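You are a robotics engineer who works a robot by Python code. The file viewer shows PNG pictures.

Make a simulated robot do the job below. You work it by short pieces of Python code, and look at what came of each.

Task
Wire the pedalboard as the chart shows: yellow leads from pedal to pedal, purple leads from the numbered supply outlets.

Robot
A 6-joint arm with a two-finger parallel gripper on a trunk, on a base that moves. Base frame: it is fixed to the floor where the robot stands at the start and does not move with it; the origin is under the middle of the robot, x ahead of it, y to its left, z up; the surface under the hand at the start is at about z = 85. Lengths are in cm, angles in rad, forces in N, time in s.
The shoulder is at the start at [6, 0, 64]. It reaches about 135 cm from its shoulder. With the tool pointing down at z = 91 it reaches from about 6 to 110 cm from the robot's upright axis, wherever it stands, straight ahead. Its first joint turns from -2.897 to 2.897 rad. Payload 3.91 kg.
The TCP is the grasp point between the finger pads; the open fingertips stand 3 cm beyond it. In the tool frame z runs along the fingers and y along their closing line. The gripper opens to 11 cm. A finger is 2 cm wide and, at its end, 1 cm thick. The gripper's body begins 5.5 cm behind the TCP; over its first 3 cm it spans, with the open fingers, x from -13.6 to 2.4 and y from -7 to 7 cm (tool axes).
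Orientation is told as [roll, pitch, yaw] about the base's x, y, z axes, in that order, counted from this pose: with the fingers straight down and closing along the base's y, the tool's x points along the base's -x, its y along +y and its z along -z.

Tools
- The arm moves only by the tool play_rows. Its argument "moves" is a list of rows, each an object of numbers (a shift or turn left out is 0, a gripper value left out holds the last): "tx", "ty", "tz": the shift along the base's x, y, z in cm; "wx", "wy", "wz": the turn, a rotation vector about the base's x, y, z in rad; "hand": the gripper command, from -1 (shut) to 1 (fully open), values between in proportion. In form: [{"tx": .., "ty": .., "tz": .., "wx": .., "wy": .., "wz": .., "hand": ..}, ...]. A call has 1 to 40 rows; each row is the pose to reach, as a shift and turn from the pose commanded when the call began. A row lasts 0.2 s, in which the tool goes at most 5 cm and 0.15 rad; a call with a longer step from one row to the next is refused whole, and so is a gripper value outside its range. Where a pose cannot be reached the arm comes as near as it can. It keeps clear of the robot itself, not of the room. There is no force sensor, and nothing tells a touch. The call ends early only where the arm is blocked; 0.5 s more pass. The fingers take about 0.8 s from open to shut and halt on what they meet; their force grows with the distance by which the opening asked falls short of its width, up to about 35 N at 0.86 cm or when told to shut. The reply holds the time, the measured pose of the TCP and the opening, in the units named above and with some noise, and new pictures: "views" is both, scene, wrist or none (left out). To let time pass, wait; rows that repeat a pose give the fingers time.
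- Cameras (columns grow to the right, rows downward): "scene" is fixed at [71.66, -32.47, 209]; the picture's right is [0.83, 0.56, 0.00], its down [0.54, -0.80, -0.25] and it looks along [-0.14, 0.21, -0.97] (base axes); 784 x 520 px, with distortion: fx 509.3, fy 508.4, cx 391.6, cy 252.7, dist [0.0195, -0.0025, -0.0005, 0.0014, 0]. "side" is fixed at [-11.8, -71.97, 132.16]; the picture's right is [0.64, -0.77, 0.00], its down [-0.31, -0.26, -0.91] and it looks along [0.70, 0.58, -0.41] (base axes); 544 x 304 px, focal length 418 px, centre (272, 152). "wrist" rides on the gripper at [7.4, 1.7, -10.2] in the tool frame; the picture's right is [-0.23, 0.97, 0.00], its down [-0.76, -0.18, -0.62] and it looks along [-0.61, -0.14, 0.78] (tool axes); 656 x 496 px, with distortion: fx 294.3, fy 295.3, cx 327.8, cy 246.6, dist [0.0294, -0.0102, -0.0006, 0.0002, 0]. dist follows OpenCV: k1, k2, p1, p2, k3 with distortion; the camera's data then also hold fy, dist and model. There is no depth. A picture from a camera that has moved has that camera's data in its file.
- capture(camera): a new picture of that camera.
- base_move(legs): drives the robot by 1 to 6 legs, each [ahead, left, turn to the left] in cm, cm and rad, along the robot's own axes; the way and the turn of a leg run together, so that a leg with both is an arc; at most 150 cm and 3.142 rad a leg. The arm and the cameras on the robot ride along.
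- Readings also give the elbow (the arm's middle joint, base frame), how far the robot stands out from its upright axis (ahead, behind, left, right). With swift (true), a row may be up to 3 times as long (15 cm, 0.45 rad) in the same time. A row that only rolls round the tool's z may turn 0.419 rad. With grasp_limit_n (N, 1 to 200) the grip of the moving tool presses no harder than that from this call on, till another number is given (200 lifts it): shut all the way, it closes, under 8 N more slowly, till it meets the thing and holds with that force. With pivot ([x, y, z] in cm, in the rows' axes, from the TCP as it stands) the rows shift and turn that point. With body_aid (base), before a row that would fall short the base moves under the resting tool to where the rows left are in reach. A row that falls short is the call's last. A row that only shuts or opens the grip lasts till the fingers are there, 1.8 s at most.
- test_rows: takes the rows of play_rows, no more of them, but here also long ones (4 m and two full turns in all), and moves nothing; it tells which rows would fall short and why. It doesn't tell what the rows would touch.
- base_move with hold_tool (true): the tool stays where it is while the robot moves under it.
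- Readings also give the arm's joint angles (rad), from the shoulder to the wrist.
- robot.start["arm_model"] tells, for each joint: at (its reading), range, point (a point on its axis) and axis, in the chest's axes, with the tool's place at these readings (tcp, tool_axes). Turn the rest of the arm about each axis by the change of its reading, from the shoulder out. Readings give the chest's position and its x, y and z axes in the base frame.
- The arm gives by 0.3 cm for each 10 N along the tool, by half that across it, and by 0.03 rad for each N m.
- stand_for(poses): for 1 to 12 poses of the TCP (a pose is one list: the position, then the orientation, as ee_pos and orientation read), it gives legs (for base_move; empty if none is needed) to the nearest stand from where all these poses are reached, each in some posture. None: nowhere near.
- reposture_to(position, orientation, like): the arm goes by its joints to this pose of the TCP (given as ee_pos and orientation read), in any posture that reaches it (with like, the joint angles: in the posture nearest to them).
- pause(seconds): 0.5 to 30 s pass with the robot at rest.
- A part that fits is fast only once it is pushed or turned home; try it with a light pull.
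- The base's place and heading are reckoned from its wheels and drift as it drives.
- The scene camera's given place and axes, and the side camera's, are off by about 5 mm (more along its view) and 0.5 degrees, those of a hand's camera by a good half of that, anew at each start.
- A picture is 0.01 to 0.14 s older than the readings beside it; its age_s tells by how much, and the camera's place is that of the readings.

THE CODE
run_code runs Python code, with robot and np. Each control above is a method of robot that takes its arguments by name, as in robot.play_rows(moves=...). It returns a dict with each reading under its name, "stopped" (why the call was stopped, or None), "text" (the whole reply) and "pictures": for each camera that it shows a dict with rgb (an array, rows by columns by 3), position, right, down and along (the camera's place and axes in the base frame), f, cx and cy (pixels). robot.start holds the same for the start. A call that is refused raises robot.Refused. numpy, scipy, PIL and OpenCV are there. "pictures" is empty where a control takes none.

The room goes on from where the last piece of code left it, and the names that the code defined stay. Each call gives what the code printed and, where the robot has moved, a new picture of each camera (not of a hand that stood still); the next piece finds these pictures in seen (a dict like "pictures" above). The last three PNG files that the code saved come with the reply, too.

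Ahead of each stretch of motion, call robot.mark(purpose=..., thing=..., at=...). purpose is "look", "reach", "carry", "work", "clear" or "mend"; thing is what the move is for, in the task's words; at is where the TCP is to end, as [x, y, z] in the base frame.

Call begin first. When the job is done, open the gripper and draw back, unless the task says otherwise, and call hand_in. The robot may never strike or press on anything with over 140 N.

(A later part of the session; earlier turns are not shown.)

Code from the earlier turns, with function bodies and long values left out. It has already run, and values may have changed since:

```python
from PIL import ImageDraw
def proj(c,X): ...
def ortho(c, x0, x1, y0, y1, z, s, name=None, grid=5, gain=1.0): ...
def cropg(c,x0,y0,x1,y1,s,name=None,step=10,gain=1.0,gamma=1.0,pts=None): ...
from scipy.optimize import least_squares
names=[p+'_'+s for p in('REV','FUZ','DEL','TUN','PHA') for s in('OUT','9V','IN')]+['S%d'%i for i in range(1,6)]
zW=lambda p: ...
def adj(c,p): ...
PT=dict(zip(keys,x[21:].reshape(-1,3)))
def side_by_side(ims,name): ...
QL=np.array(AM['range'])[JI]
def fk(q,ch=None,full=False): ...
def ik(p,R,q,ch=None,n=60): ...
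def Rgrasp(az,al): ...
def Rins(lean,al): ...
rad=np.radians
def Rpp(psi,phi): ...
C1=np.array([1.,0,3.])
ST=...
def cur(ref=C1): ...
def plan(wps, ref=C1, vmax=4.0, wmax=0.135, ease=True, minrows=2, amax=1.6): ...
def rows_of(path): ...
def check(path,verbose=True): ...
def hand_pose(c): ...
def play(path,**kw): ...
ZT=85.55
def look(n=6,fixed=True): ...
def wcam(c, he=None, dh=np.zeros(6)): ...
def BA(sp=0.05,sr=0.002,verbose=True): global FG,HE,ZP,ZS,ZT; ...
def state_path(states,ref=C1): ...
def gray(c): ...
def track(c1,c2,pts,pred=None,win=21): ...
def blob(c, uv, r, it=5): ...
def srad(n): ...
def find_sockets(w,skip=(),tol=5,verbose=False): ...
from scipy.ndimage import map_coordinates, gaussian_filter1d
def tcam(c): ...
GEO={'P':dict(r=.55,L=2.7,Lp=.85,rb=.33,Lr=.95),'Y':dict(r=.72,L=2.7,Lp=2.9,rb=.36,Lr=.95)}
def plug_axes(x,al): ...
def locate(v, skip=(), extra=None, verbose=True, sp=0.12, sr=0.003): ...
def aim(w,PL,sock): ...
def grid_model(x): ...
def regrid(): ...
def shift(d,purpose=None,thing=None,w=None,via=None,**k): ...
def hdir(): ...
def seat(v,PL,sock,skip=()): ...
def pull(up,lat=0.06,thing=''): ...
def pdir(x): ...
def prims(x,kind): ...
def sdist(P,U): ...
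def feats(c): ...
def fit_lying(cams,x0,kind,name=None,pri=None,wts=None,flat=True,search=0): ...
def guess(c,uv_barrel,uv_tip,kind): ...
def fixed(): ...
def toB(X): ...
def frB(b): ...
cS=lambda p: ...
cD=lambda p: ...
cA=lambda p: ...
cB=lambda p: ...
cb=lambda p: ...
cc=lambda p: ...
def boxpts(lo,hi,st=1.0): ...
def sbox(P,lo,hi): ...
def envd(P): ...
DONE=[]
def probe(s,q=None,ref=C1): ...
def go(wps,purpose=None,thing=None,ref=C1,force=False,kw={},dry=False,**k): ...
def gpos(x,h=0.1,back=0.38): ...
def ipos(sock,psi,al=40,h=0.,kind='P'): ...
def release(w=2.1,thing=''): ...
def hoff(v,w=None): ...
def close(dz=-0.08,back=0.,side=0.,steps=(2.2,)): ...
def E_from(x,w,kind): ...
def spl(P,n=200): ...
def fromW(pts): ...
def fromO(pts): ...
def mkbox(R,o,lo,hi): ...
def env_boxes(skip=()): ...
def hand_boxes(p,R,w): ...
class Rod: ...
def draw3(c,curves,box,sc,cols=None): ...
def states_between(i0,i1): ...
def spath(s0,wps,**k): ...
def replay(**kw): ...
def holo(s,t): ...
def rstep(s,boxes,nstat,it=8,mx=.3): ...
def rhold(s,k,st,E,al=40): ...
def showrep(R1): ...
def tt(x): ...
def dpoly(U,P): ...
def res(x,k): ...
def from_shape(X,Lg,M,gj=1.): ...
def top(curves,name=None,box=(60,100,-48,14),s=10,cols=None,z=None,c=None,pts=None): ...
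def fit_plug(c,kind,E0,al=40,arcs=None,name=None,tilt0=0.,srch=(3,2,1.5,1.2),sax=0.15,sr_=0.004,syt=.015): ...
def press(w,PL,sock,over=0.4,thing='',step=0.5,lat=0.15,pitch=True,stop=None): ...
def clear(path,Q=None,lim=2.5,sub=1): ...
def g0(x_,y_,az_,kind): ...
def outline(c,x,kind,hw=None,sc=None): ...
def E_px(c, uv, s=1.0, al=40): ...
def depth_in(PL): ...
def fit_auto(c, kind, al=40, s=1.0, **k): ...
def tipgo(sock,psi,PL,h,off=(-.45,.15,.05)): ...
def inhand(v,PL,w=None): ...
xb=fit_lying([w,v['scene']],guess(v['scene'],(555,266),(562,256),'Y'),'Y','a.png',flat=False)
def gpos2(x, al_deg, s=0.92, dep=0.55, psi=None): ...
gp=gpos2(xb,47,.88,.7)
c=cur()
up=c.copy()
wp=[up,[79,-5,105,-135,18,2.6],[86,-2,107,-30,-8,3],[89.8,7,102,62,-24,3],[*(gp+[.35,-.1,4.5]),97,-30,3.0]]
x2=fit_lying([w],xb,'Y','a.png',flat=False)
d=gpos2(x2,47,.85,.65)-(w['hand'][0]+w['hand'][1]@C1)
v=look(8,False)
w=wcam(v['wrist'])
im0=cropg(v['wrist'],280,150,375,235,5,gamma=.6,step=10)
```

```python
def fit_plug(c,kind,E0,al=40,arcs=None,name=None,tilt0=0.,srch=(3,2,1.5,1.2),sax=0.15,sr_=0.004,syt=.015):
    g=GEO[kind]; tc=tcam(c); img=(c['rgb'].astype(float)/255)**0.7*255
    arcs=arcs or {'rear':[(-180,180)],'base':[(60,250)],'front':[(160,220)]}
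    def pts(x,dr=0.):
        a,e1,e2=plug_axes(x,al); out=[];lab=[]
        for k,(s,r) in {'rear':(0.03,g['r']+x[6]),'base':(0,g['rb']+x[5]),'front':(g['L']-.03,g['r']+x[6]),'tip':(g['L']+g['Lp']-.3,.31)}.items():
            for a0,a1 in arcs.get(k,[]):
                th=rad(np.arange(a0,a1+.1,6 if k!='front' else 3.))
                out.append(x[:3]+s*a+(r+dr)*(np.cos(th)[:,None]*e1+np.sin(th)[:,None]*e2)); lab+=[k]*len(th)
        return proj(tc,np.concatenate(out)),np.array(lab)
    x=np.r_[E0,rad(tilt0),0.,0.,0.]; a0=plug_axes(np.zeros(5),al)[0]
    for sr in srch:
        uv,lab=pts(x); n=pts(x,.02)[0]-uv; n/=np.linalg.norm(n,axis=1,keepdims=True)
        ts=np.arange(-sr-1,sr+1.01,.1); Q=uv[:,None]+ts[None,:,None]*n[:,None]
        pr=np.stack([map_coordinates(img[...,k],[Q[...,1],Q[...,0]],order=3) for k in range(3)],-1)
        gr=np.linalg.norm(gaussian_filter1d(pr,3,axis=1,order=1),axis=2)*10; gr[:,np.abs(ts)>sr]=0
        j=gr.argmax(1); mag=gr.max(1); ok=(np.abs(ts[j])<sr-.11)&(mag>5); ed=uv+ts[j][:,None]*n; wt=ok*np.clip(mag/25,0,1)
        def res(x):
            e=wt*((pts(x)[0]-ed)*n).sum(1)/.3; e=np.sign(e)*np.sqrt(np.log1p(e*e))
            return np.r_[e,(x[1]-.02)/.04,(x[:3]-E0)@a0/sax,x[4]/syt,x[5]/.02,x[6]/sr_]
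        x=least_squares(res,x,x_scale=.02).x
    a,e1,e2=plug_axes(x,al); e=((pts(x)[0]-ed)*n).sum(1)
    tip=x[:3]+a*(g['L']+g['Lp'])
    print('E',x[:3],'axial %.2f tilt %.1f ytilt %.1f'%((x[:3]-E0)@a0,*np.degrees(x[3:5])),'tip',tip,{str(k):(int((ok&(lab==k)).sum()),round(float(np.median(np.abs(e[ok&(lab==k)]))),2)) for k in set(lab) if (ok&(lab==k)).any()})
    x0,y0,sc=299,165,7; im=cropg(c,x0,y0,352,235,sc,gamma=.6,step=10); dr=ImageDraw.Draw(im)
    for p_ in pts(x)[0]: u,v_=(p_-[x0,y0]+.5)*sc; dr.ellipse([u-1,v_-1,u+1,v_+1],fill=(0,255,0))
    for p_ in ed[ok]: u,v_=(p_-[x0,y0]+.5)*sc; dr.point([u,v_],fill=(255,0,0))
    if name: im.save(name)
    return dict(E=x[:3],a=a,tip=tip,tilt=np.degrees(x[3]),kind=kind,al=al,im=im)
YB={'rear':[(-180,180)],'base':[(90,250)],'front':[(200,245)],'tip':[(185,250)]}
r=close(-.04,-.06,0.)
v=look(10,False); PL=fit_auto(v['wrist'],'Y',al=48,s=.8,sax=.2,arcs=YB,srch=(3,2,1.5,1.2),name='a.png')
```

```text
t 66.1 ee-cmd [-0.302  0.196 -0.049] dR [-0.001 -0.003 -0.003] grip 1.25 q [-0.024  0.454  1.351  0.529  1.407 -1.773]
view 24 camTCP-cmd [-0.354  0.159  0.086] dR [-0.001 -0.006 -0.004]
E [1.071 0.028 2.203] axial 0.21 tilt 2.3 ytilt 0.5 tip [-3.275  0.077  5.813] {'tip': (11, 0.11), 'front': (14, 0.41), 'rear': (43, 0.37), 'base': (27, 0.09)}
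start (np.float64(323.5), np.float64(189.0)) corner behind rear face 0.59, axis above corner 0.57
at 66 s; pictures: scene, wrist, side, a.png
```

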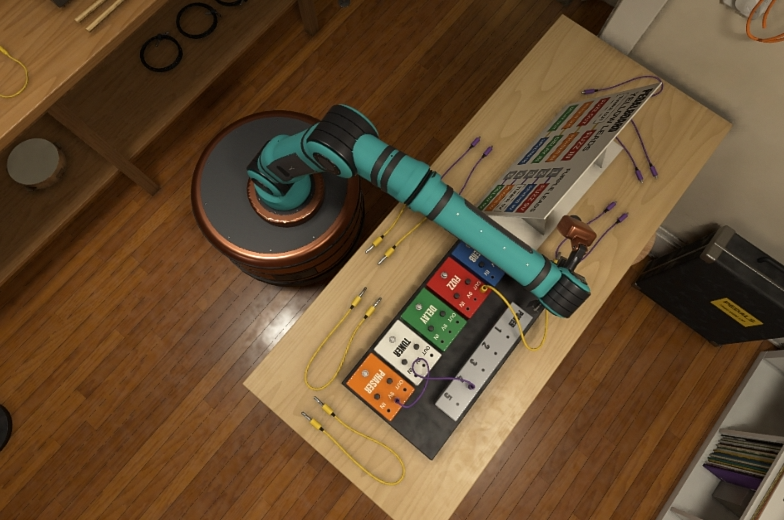

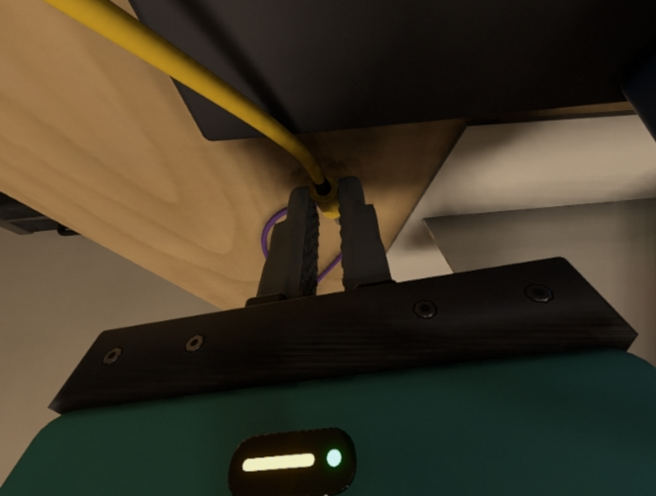

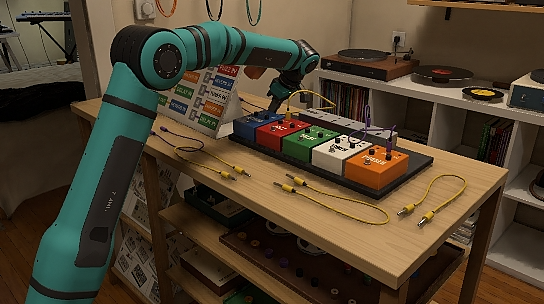

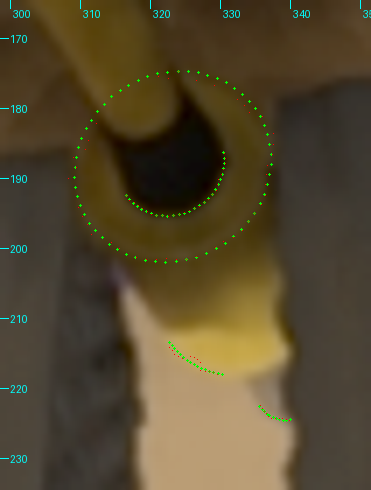

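```python
t=tipgo('PHA_IN',-185,PL,1.5,(-.45,.2,.03)); print(t)
wp=[[90.8,10.5,95,88,-29,0],[93.5,0,105,22,-16,0],[89.5,-17,109.5,-68,0,0],[79.5,-33,105,-155,31,0],t]
r=go(wp,'carry','yellow lead to PHASER IN',vmax=3.6,wmax=.145)
v=look(10); PL=fit_auto(v['wrist'],'Y',al=48,s=.7,sax=.15,arcs=YB,tilt0=2,srch=(3,2,1.5,1.2)); w,f=locate(v,skip=DONE+['PHA_IN'],sp=.15); tip,a=aim(w,PL,'PHA_IN')
side_by_side([cropg(v['wrist'],230,100,430,280,3,gamma=.7,step=20,pts=proj(w,[PT[n] for n in names])),PL['im'],outline(v['side'],inhand(v,PL,w),'Y')],'a.png')
```

```text
[  75.888  -38.314   98.195 -185.      50.285    0.   ]
rows 39 ikerr 0.00 margin [2.242 1.504 0.671 2.133 0.112 0.827] qend [0.62  0.077 1.766 0.73  0.626 2.154]
{'body-chart': (1.8, 0), 'finger-table': (1.9, 0), 'finger-plugs': (1.5, 38)}
t 74.6 ee-cmd [-0.193  0.128 -0.222] dR [ 0.001 -0.     0.002] grip 1.25 q [0.623 0.065 1.78  0.74  0.627 2.142]
view 25 camTCP-cmd [-0.416  0.047 -0.147] dR [0.004 0.    0.004]
E [1.081 0.022 2.233] axial 0.13 tilt 3.3 ytilt 1.7 tip [-3.329  0.188  5.76 ] {'tip': (9, 0.11), 'front': (15, 0.3), 'rear': (54, 0.19), 'base': (27, 0.1)}
start (np.float64(324.0), np.float64(188.5)) corner behind rear face 0.57, axis above corner 0.55
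dh [-0.082  0.072  0.069  0.001  0.002 -0.001] {'DEL_OUT': [-0.0, -0.0], 'DEL_9V': [-0.0, 0.0], 'DEL_IN': [-0.0, -0.1], 'TUN_OUT': [-0.0, 0.1], 'TUN_9V': [-0.1, 0.1], 'TUN_IN': [0.1, -0.4], 'PHA_OUT': [-0.1, 0.1], 'S2': [0.1, -0.0]}
tip-socket [-0.143 -0.148  1.377] axis [-0.023 -0.023 -0.999] hand-cmd at tip [-0.508  0.156 -0.084]
at 75 s; pictures: scene, wrist, side, a.png
```

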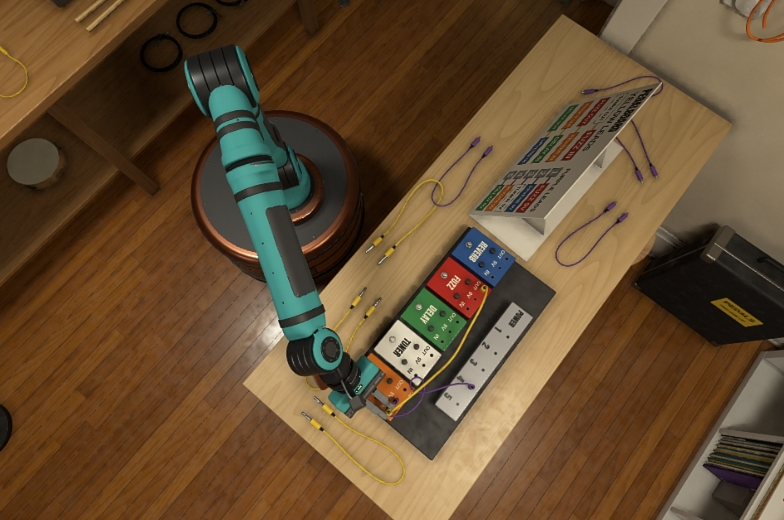

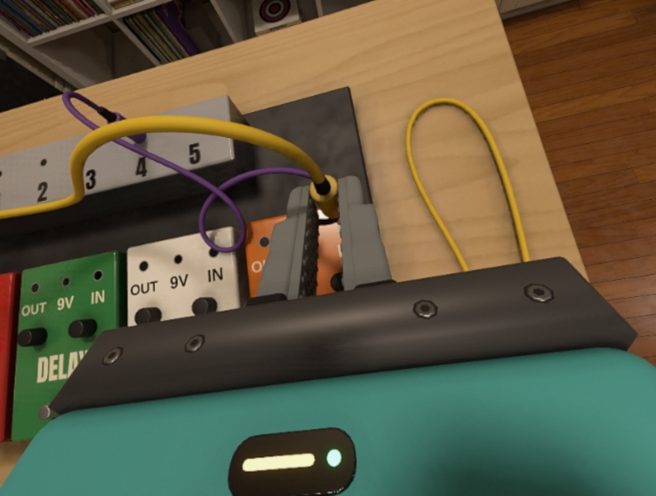

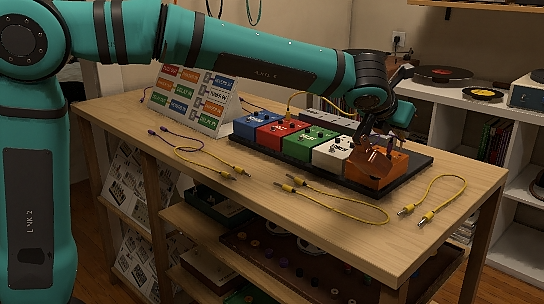

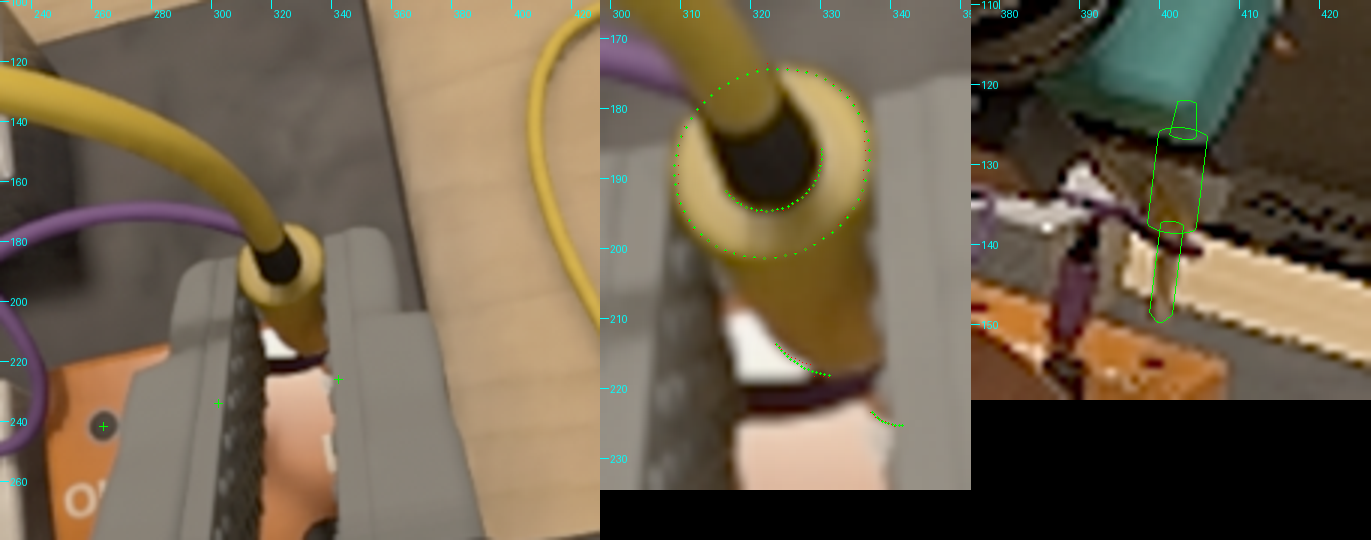

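```python
print('tip',tip)
r=shift(np.array([.6,.8,5.2]),'mend','yellow plug, out of the purple cable\'s loop',via=np.array([.9,1.6,2.2]),vmax=2.)
v=look(6); w,f=locate(v,skip=DONE,sp=.15,verbose=False); tip,a=aim(w,PL,'PHA_IN')
side_by_side([cropg(v['wrist'],170,100,430,300,3,gamma=.7,step=20,pts=proj(w,[PT[n] for n in names])),cropg(v['side'],355,100,425,165,9,gamma=.6)],'a.png')
cropg(v['scene'],360,350,480,440,7,'b.png',gamma=.7)
```

```text
tip [ 74.723 -38.29   93.017]
rows 5 ikerr 0.01 margin [2.252 1.531 0.804 2.146 1.318 0.731] qend [0.604 0.065 1.685 0.641 0.689 2.271]
{'finger-plugs': (1.7, 0)}
t 76.6 ee-cmd [-0.133  0.228 -0.012] dR [-0.001 -0.     0.002] grip 1.25 q [0.606 0.052 1.693 0.642 0.693 2.267]
view 26 camTCP-cmd [-0.197  0.094  0.003] dR [0.001 0.002 0.003]
tip-socket [0.536 0.697 6.739] axis [-0.024 -0.025 -0.999] hand-cmd at tip [-0.429  0.201  0.077]
at 77 s; pictures: scene, wrist, side, a.png, b.png
```

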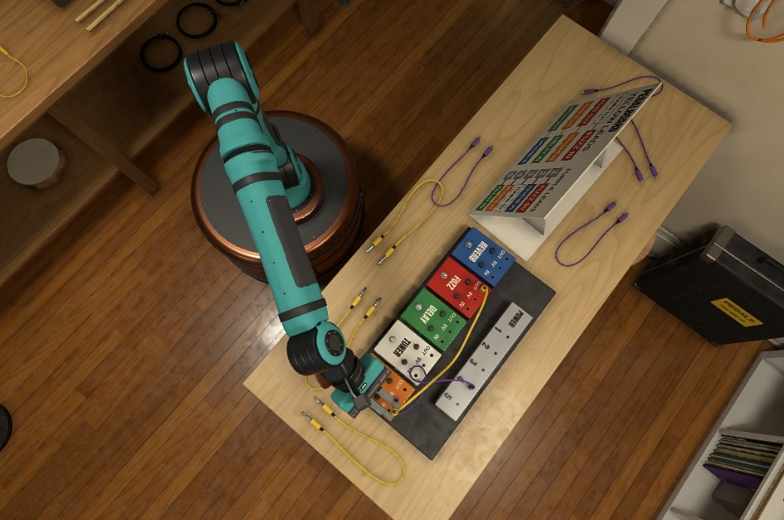

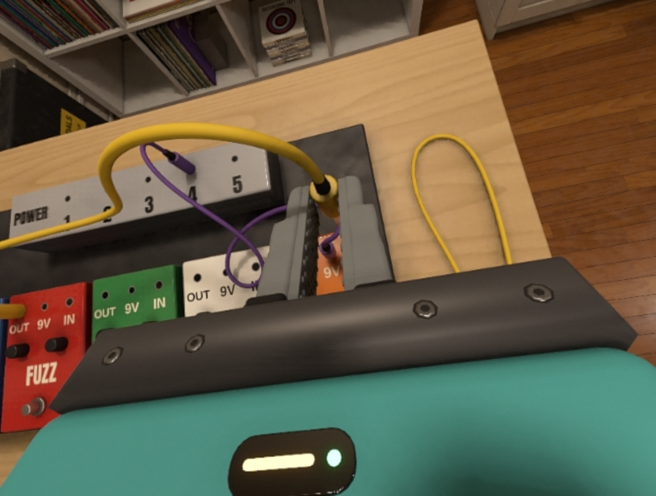

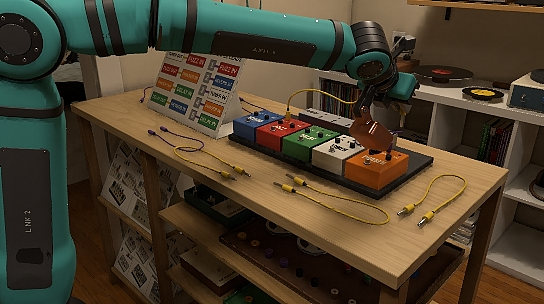

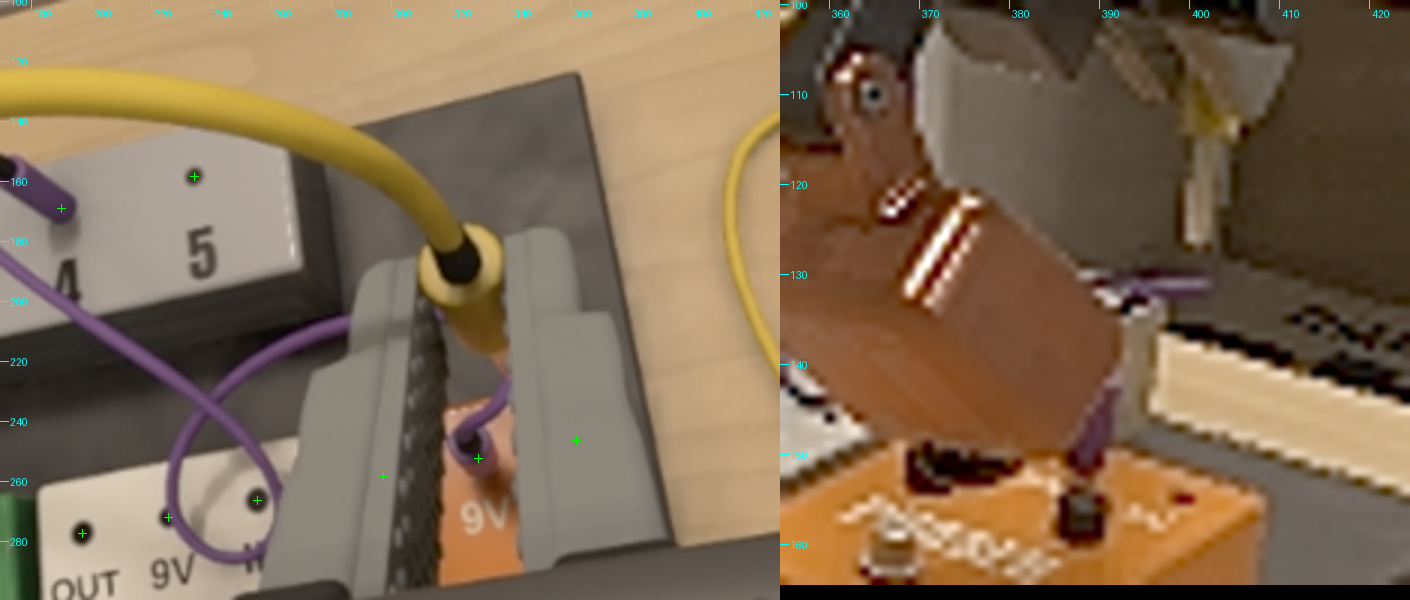

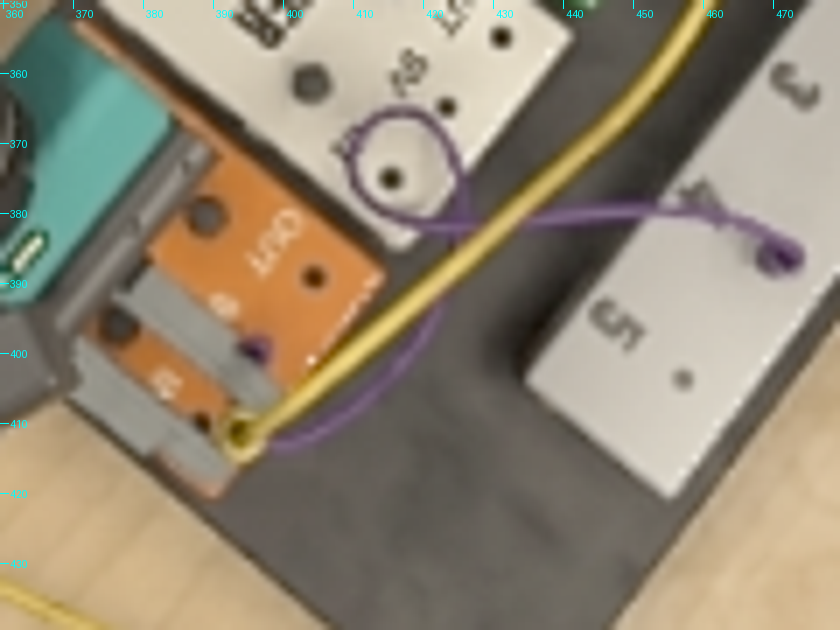

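```python
e=PT['PHA_IN']-tip; ref=PL['tip']; c=cur(ref)
m=c.copy(); m[:3]+=e+[-1.2,-.5,4.0]; m[4]+=1; t=c.copy(); t[:3]+=e+[0,0,.8]; t[4]+=1.3; m2=t.copy(); m2[:3]+=[-.7,-.3,.8]
r=go([m,m2,t],'carry','yellow lead to PHASER IN',ref=ref,vmax=2.)
v=look(10); PL=fit_auto(v['wrist'],'Y',al=48,s=.65,sax=.15,arcs=YB,tilt0=3,srch=(3,2,1.5,1.2)); w,f=locate(v,skip=DONE+['PHA_IN','TUN_IN'],sp=.15); tip,a=aim(w,PL,'PHA_IN')
side_by_side([cropg(v['wrist'],230,100,430,280,3,gamma=.7,step=20,pts=proj(w,[PT[n] for n in names])),PL['im'],outline(v['side'],inhand(v,PL,w),'Y')],'a.png')
```

```text
rows 6 ikerr 0.01 margin [2.224 1.521 0.775 2.077 1.322 0.752] qend [0.622 0.074 1.791 0.786 0.6   2.099]
{'finger-plugs': (0.8, 5)}
t 78.2 ee-cmd [-0.246  0.242  0.07 ] dR [0.004 0.007 0.005] grip 1.25 q [0.623 0.063 1.796 0.777 0.609 2.107]
view 27 camTCP-cmd [-0.239  0.211  0.184] dR [0.004 0.008 0.006]
E [1.065 0.018 2.271] axial 0.11 tilt 2.8 ytilt 1.1 tip [-3.309  0.123  5.845] {'tip': (10, 0.31), 'front': (16, 0.16), 'rear': (52, 0.2), 'base': (27, 0.09)}
start (np.float64(324.0), np.float64(188.5)) corner behind rear face 0.54, axis above corner 0.52
dh [-0.172 -0.005 -0.002  0.002  0.001 -0.002] {'DEL_OUT': [-0.0, 0.0], 'DEL_9V': [-0.0, 0.0], 'DEL_IN': [0.0, -0.1], 'TUN_OUT': [0.0, 0.0], 'PHA_OUT': [0.0, 0.1], 'S2': [0.0, 0.0]}
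tip-socket [0.051 0.112 0.845] axis [ 0.004 -0.014 -1.   ] hand-cmd at tip [-0.463  0.254  0.159]
at 78 s; pictures: scene, wrist, side, a.png
```

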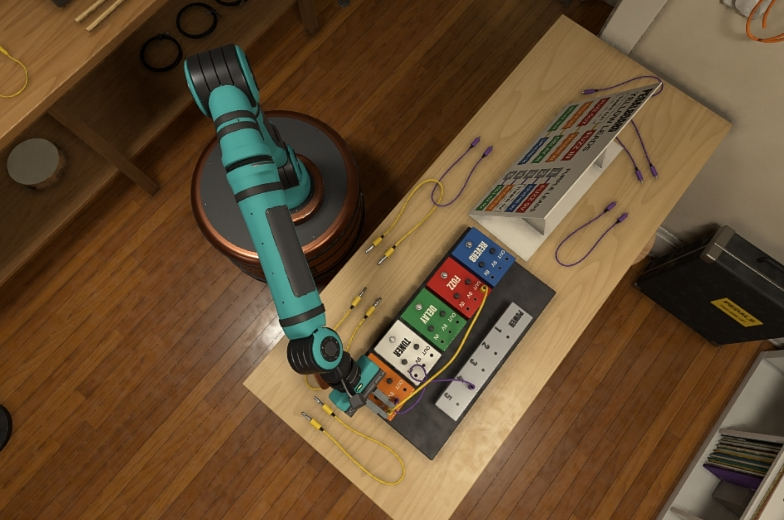

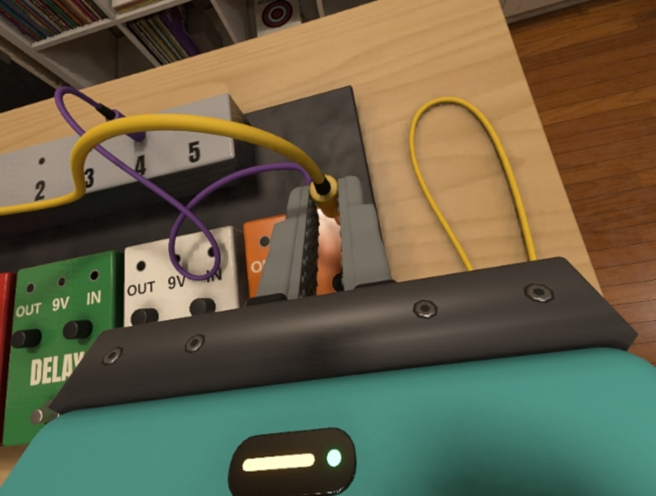

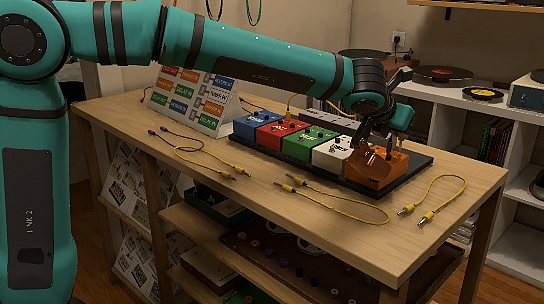

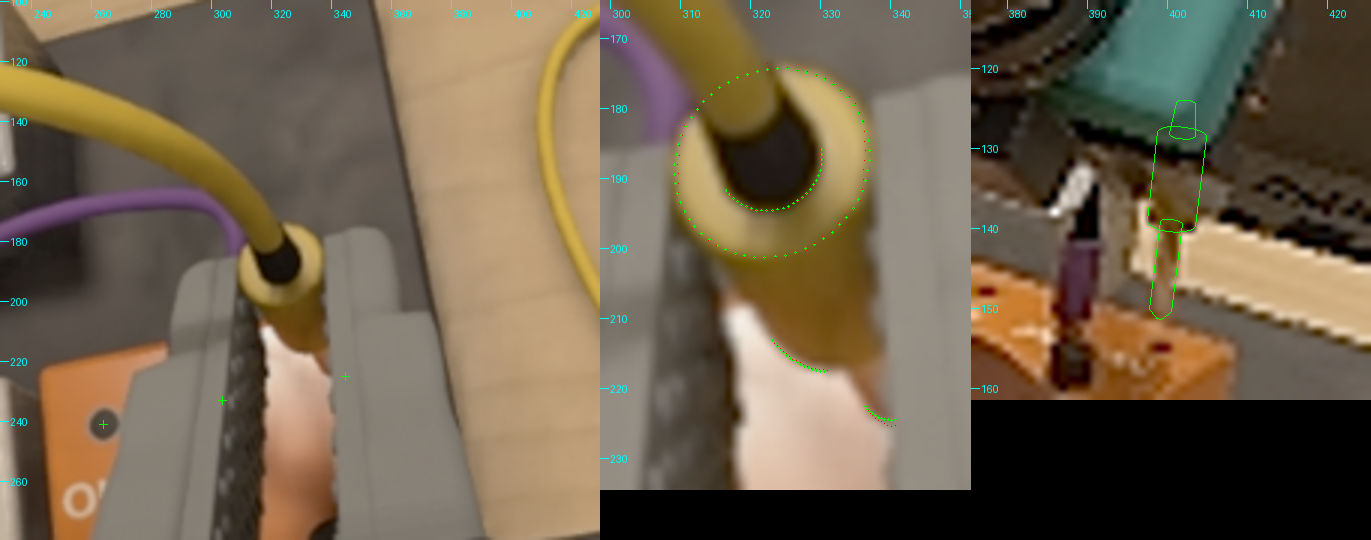

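```python
p,R=w['hand']; neutral=(p+R@PL['tip']-(ST['p']+ST['R']@PL['tip']))[2]
r=press(w,PL,'PHA_IN',thing='yellow lead into PHASER IN',step=.6)
v=look(8); PL2=fit_auto(v['wrist'],'Y',al=48,s=.55,sax=.1,arcs=YB,tilt0=3); seat(v,PL,'PHA_IN',DONE+['TUN_IN']); print('neutral',neutral)
side_by_side([cropg(v['wrist'],230,100,430,280,3,gamma=.7,step=20),PL2['im'],cropg(v['side'],375,120,425,165,10,gamma=.6)],'a.png')
```

```text
dphi -0.3 {'copper-pedals': (0.9, 1), 'finger-pedals': (0.1, 1), 'finger-knobs': (0.8, 1), 'finger-plugs': (0.4, 1)}
t 80.2 ee-cmd [-0.3    0.202  0.491] dR [-0.001 -0.006 -0.   ] grip 1.25 q [0.627 0.079 1.854 0.871 0.557 1.997]
view 28 camTCP-cmd [-0.482  0.197  0.539] dR [ 0.001 -0.006  0.005]
E [1.064 0.021 2.272] axial 0.02 tilt 2.3 ytilt 0.5 tip [-3.283  0.068  5.881] {'tip': (4, 0.14), 'front': (16, 0.5), 'rear': (53, 0.2), 'base': (27, 0.1)}
start (np.float64(324.0), np.float64(188.5)) corner behind rear face 0.53, axis above corner 0.52
n 5 front face - socket [-0.041  0.003  0.02 ] axis [ 0.013 -0.017 -1.   ] hand-cmd [-0.542  0.206  0.579]
neutral 0.15872238541237493
at 80 s; pictures: scene, wrist, side, a.png
```

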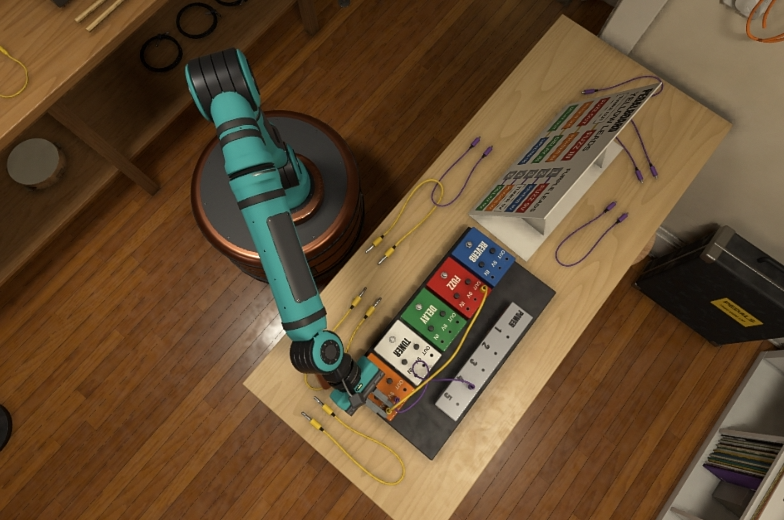

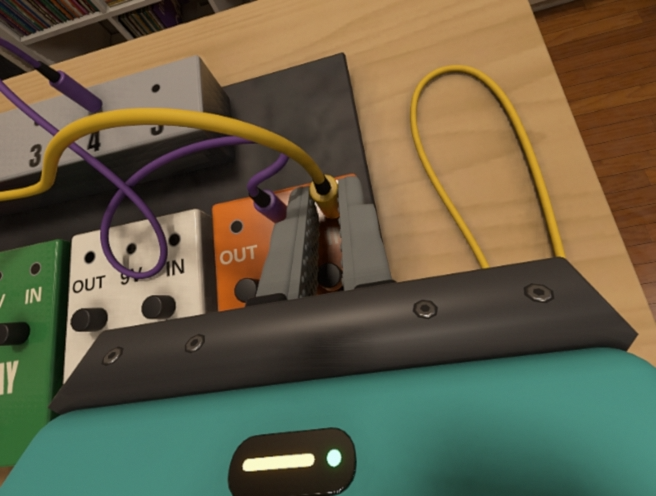

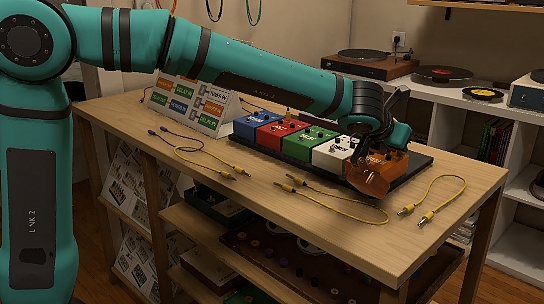

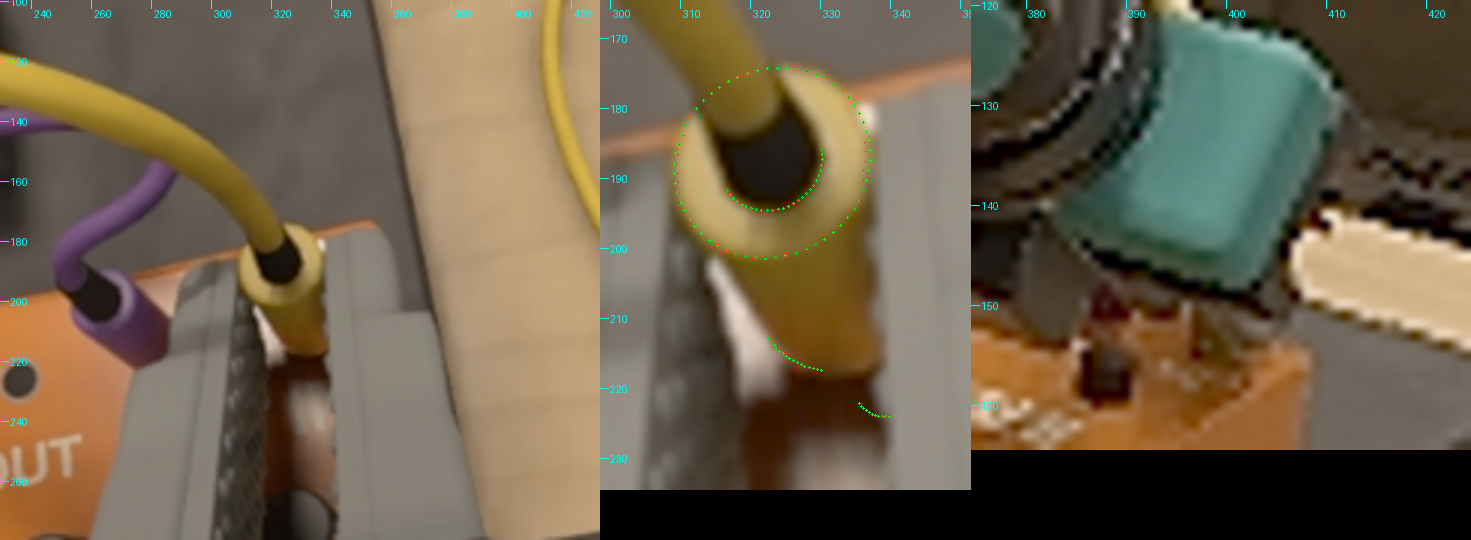

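```python
r=pull(0.42+0.15,lat=.07,thing='yellow lead in PHASER IN, light pull')
v=look(8,False); seat(v,PL,'PHA_IN',DONE+['TUN_IN'])
DONE.append('PHA_IN')
def scan(sock,psis,als=(40,46)):
    for al in als:
        for psi in psis:
            s=ipos(sock,psi,al); path=state_path([s]); q,e=ik(path[0][0],path[0][1],[.2,.4,1.2,-.5*np.sign(np.sin(rad(psi))),1.2,np.clip(-rad(psi)-.2,-2.9,2.9)],n=200)
            cl={k:v_[0] for k,v_ in clear(path,[q],lim=1.5).items() if not k.startswith('finger-s') and not k.startswith('finger-ped')}
            print(sock,al,psi,'marg %.2f'%np.minimum(q-QL[:,0],QL[:,1]-q).min(),cl)
scan('S1',(50,60,70,-65,-72)); scan('S2',(50,60,-65,-72)); scan('S3',(50,-72,-85)); scan('S5',(50,-85))
```

```text
t 80.8 ee-cmd [-0.18   0.166 -0.059] dR [0.003 0.002 0.004] grip 1.25 q [0.627 0.079 1.848 0.85  0.567 2.016]
view 29 camTCP-cmd [-0.283  0.071 -0.102] dR [0.003 0.004 0.006]
n 5 front face - socket [-0.033 -0.006  0.026] axis [ 0.004 -0.013 -1.   ] hand-cmd [-0.465  0.19   0.015]
S1 40 50 marg 0.06 {}
S1 40 60 marg 0.17 {}
S1 40 70 marg 0.29 {'fore-chart': 0.7}
S1 40 -65 marg 0.08 {}
S1 40 -72 marg 0.16 {'copper-supply': 0.5, 'copper-plugs': 1.4}
S1 46 50 marg 0.00 {}
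S1 46 60 marg 0.12 {'fore-chart': 0.5}
S1 46 70 marg 0.25 {'fore-chart': -0.6}
S1 46 -65 marg 0.03 {'copper-supply': 1.4}
S1 46 -72 marg 0.11 {'copper-supply': -0.0, 'copper-plugs': 1.4}
S2 40 50 marg 0.09 {}
S2 40 60 marg 0.20 {}
S2 40 -65 marg 0.04 {}
S2 40 -72 marg 0.12 {'copper-supply': 0.5}
S2 46 50 marg 0.04 {}
S2 46 60 marg 0.16 {'copper-supply': 1.1}
S2 46 -65 marg -0.01 {'copper-supply': 1.4}
S2 46 -72 marg 0.07 {'copper-supply': -0.0}
S3 40 50 marg 0.12 {}
S3 40 -72 marg 0.08 {'copper-supply': 1.5, 'finger-plugs': 0.1}
S3 40 -85 marg 0.23 {'copper-supply': 1.2, 'finger-plugs': 0.3}
S3 46 50 marg 0.07 {}
S3 46 -72 marg 0.02 {'copper-supply': 0.5, 'finger-plugs': -0.2}
S3 46 -85 marg 0.19 {'copper-supply': 0.1, 'finger-plugs': -0.1}
S5 40 50 marg 0.17 {'finger-plugs': -0.1}
S5 40 -85 marg 0.13 {}
S5 46 50 marg 0.13 {'finger-plugs': -0.1}
S5 46 -85 marg 0.09 {}
at 81 s; pictures: scene, wrist, side
```

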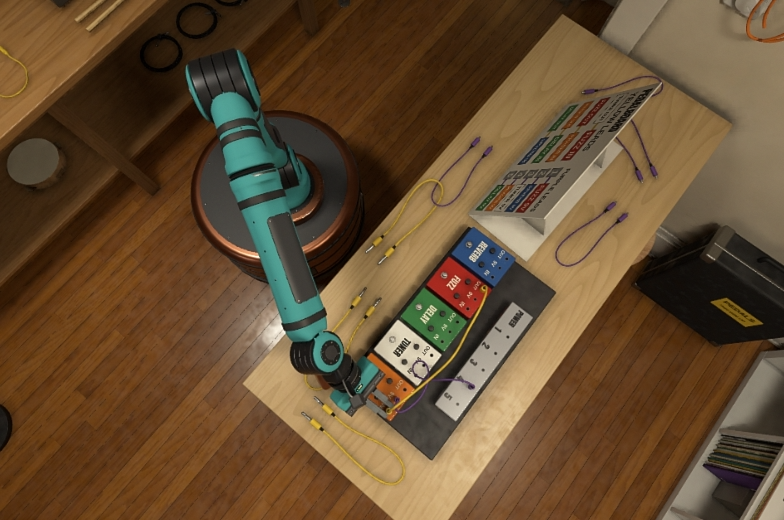

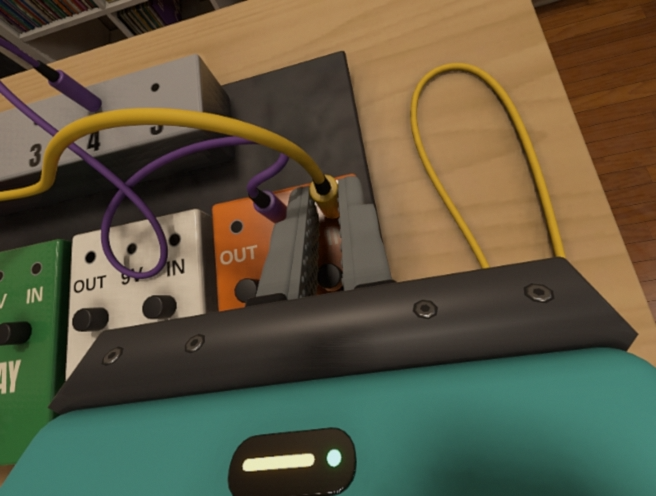

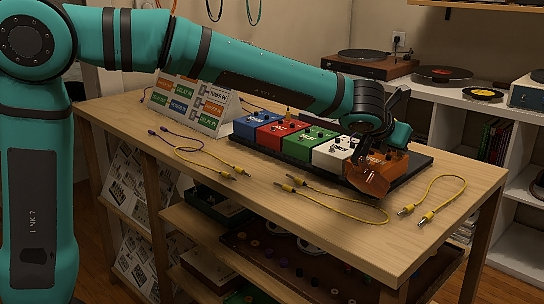

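```python
v=fixed(); ortho(v['scene'],82,106,5,42,85.45,22,'a.png',grid=2)
release(2.1,thing='yellow lead in PHASER IN')
c=cur(); up=c.copy(); up[:3]+=hdir()*3.0+[0,0,5.0]; up[5]=2.1
wp=[up,[75,-32,106,-150,22,2.2],[86,-14,108,-40,-12,2.2],[95,7,101,55,-36,2.2],[95.0,19,ZT+3.5,80,-44,2.2]]
r=go(wp,'reach','purple lead behind the chart, its cable',wmax=.145)
v=look(); w=wcam(v['wrist']); print('corner',w['hand'][0]+w['hand'][1]@C1)
ortho(w,86,102,12,32,85.42,35,'b.png',grid=1,gain=1.6);
```

```text
t 81.5 ee-cmd [-0.2    0.016  0.021] dR [-0.002  0.001  0.003] grip 2.08 q [0.625 0.079 1.848 0.852 0.56  2.011]
rows 39 ikerr 0.01 margin [2.216 1.501 0.73  2.032 0.272 0.81 ] qend [-0.042  0.493  1.303  0.793  1.26  -1.575]
{'copper-pedals': (2.0, 0), 'finger-pedals': (1.9, 0), 'finger-knobs': (1.5, 0), 'finger-plugs': (0.3, 0), 'fore-chart': (2.0, 38)}
t 90.4 ee-cmd [-0.293  0.174 -0.138] dR [-0.003  0.002 -0.002] grip 2.17 q [-0.044  0.476  1.323  0.792  1.251 -1.576]
view 30 camTCP-cmd [-0.271  0.09   0.157] dR [-0.001 -0.001 -0.004]
corner [94.737 19.086 88.871]
at 90 s; pictures: scene, wrist, side, a.png, b.png
```

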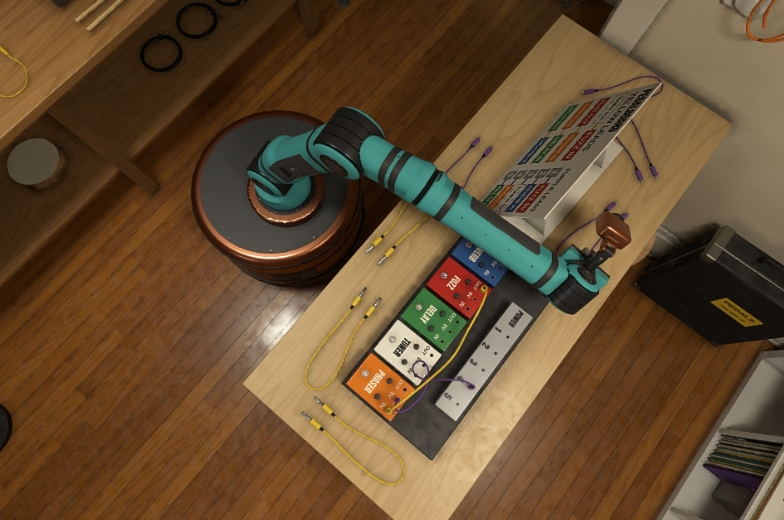

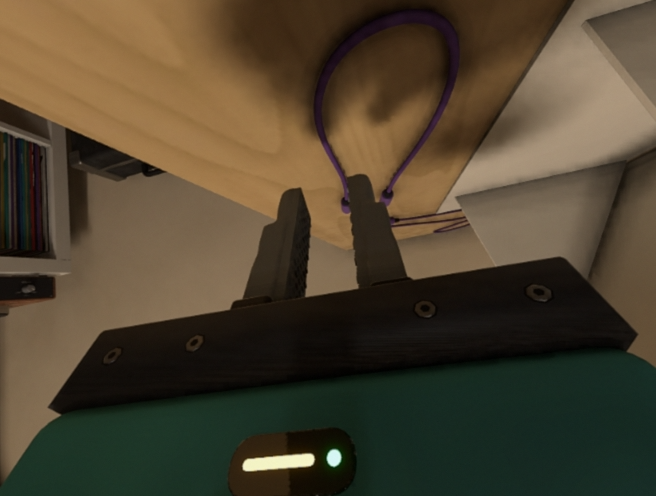

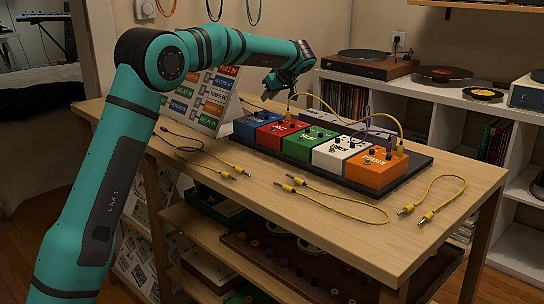

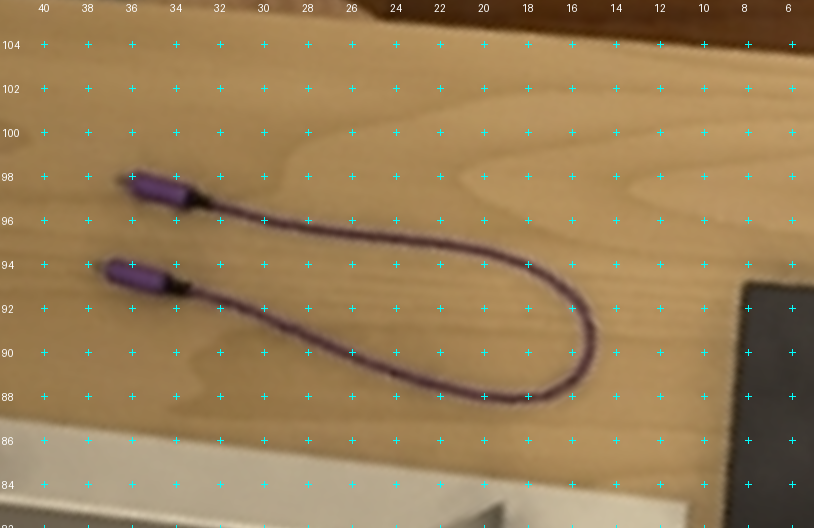

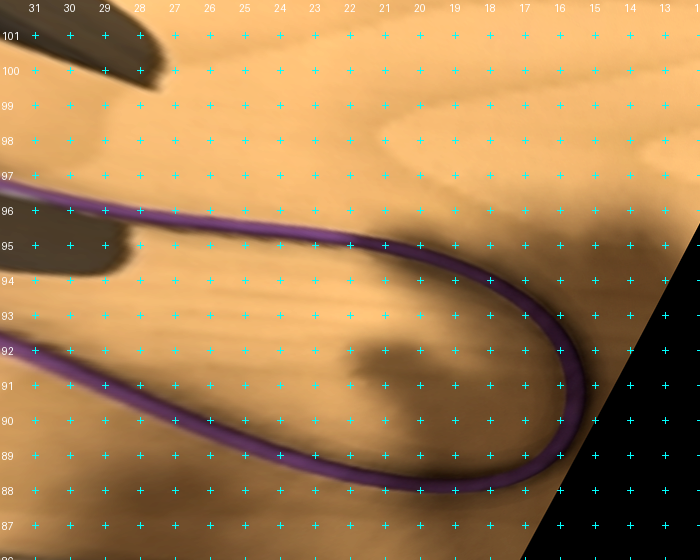

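```python
d=np.array([94.45,19.05,ZT+.08])-(w['hand'][0]+w['hand'][1]@C1)
r=shift(d,'reach','purple lead behind the chart, its cable',vmax=2.)
c=cur(); c[5]=0; r=play(state_path([c]))
v=look(6,False); cropg(v['wrist'],280,150,375,235,5,'a.png',gamma=.5,step=10);
```

```text
rows 4 ikerr 0.01 margin [2.82  1.561 1.206 2.054 0.755 1.379] qend [-0.042  0.499  1.36   0.809  1.217 -1.623]
{'fore-chart': (1.7, 1), 'finger-table': (-0.1, 3), 'cam-board': (1.9, 3)}
t 91.7 ee-cmd [-0.056  0.16  -0.022] dR [-0.003  0.002 -0.002] grip 2.17 q [-0.044  0.482  1.375  0.808  1.21  -1.621]
t 92.6 ee-cmd [-0.096  0.17  -0.022] dR [-0.003  0.002 -0.004] grip 0.18 q [-0.044  0.482  1.377  0.808  1.211 -1.621]
view 31 camTCP-cmd [-0.179  0.092  0.188] dR [-0.001  0.002 -0.005]
at 93 s; pictures: scene, wrist, side, a.png
```

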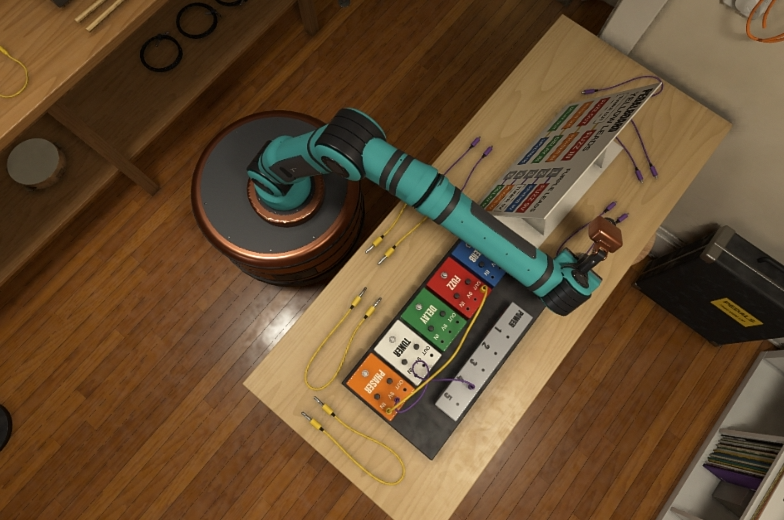

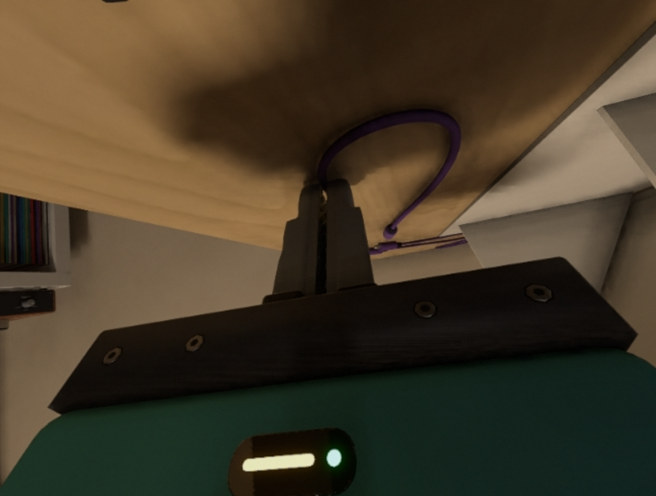

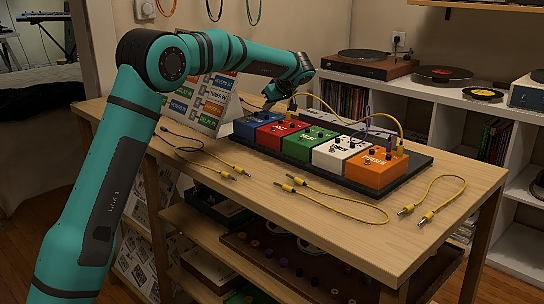

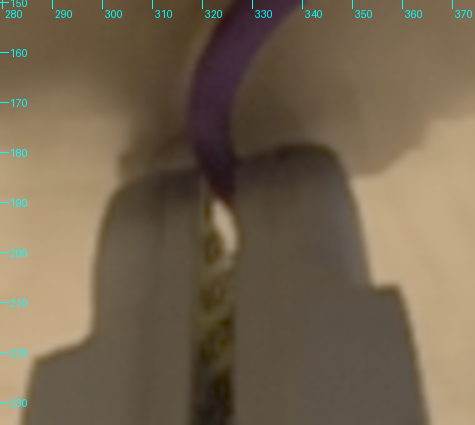

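```python
r=go([[98.5,13,ZT+1.3,82,-38,0],[100.6,3,ZT+1.6,86,-30,0],[100.2,-6,ZT+.6,87,-30,0]],'carry','purple lead, out from behind the chart',vmax=2.6)
v=look(); w=wcam(v['wrist'])
ortho(v['scene'],82,106,-15,30,85.7,22,'a.png',grid=5);
```

```text
rows 12 ikerr 0.01 margin [2.684 1.392 0.969 2.073 0.462 1.271] qend [ 0.178  0.668  1.005  0.519  1.545 -1.731]
{'cam-board': (2.3, 0), 'finger-table': (0.2, 0), 'fore-chart': (2.1, 0), 'cam-supply': (1.9, 2)}
t 95.8 ee-cmd [-0.227  0.003 -0.153] dR [ 0.003  0.002 -0.003] grip 0.18 q [ 0.178  0.648  1.031  0.524  1.536 -1.733]
view 32 camTCP-cmd [-0.218  0.144 -0.048] dR [ 0.003 -0.001 -0.004]
at 96 s; pictures: scene, wrist, side, a.png
```

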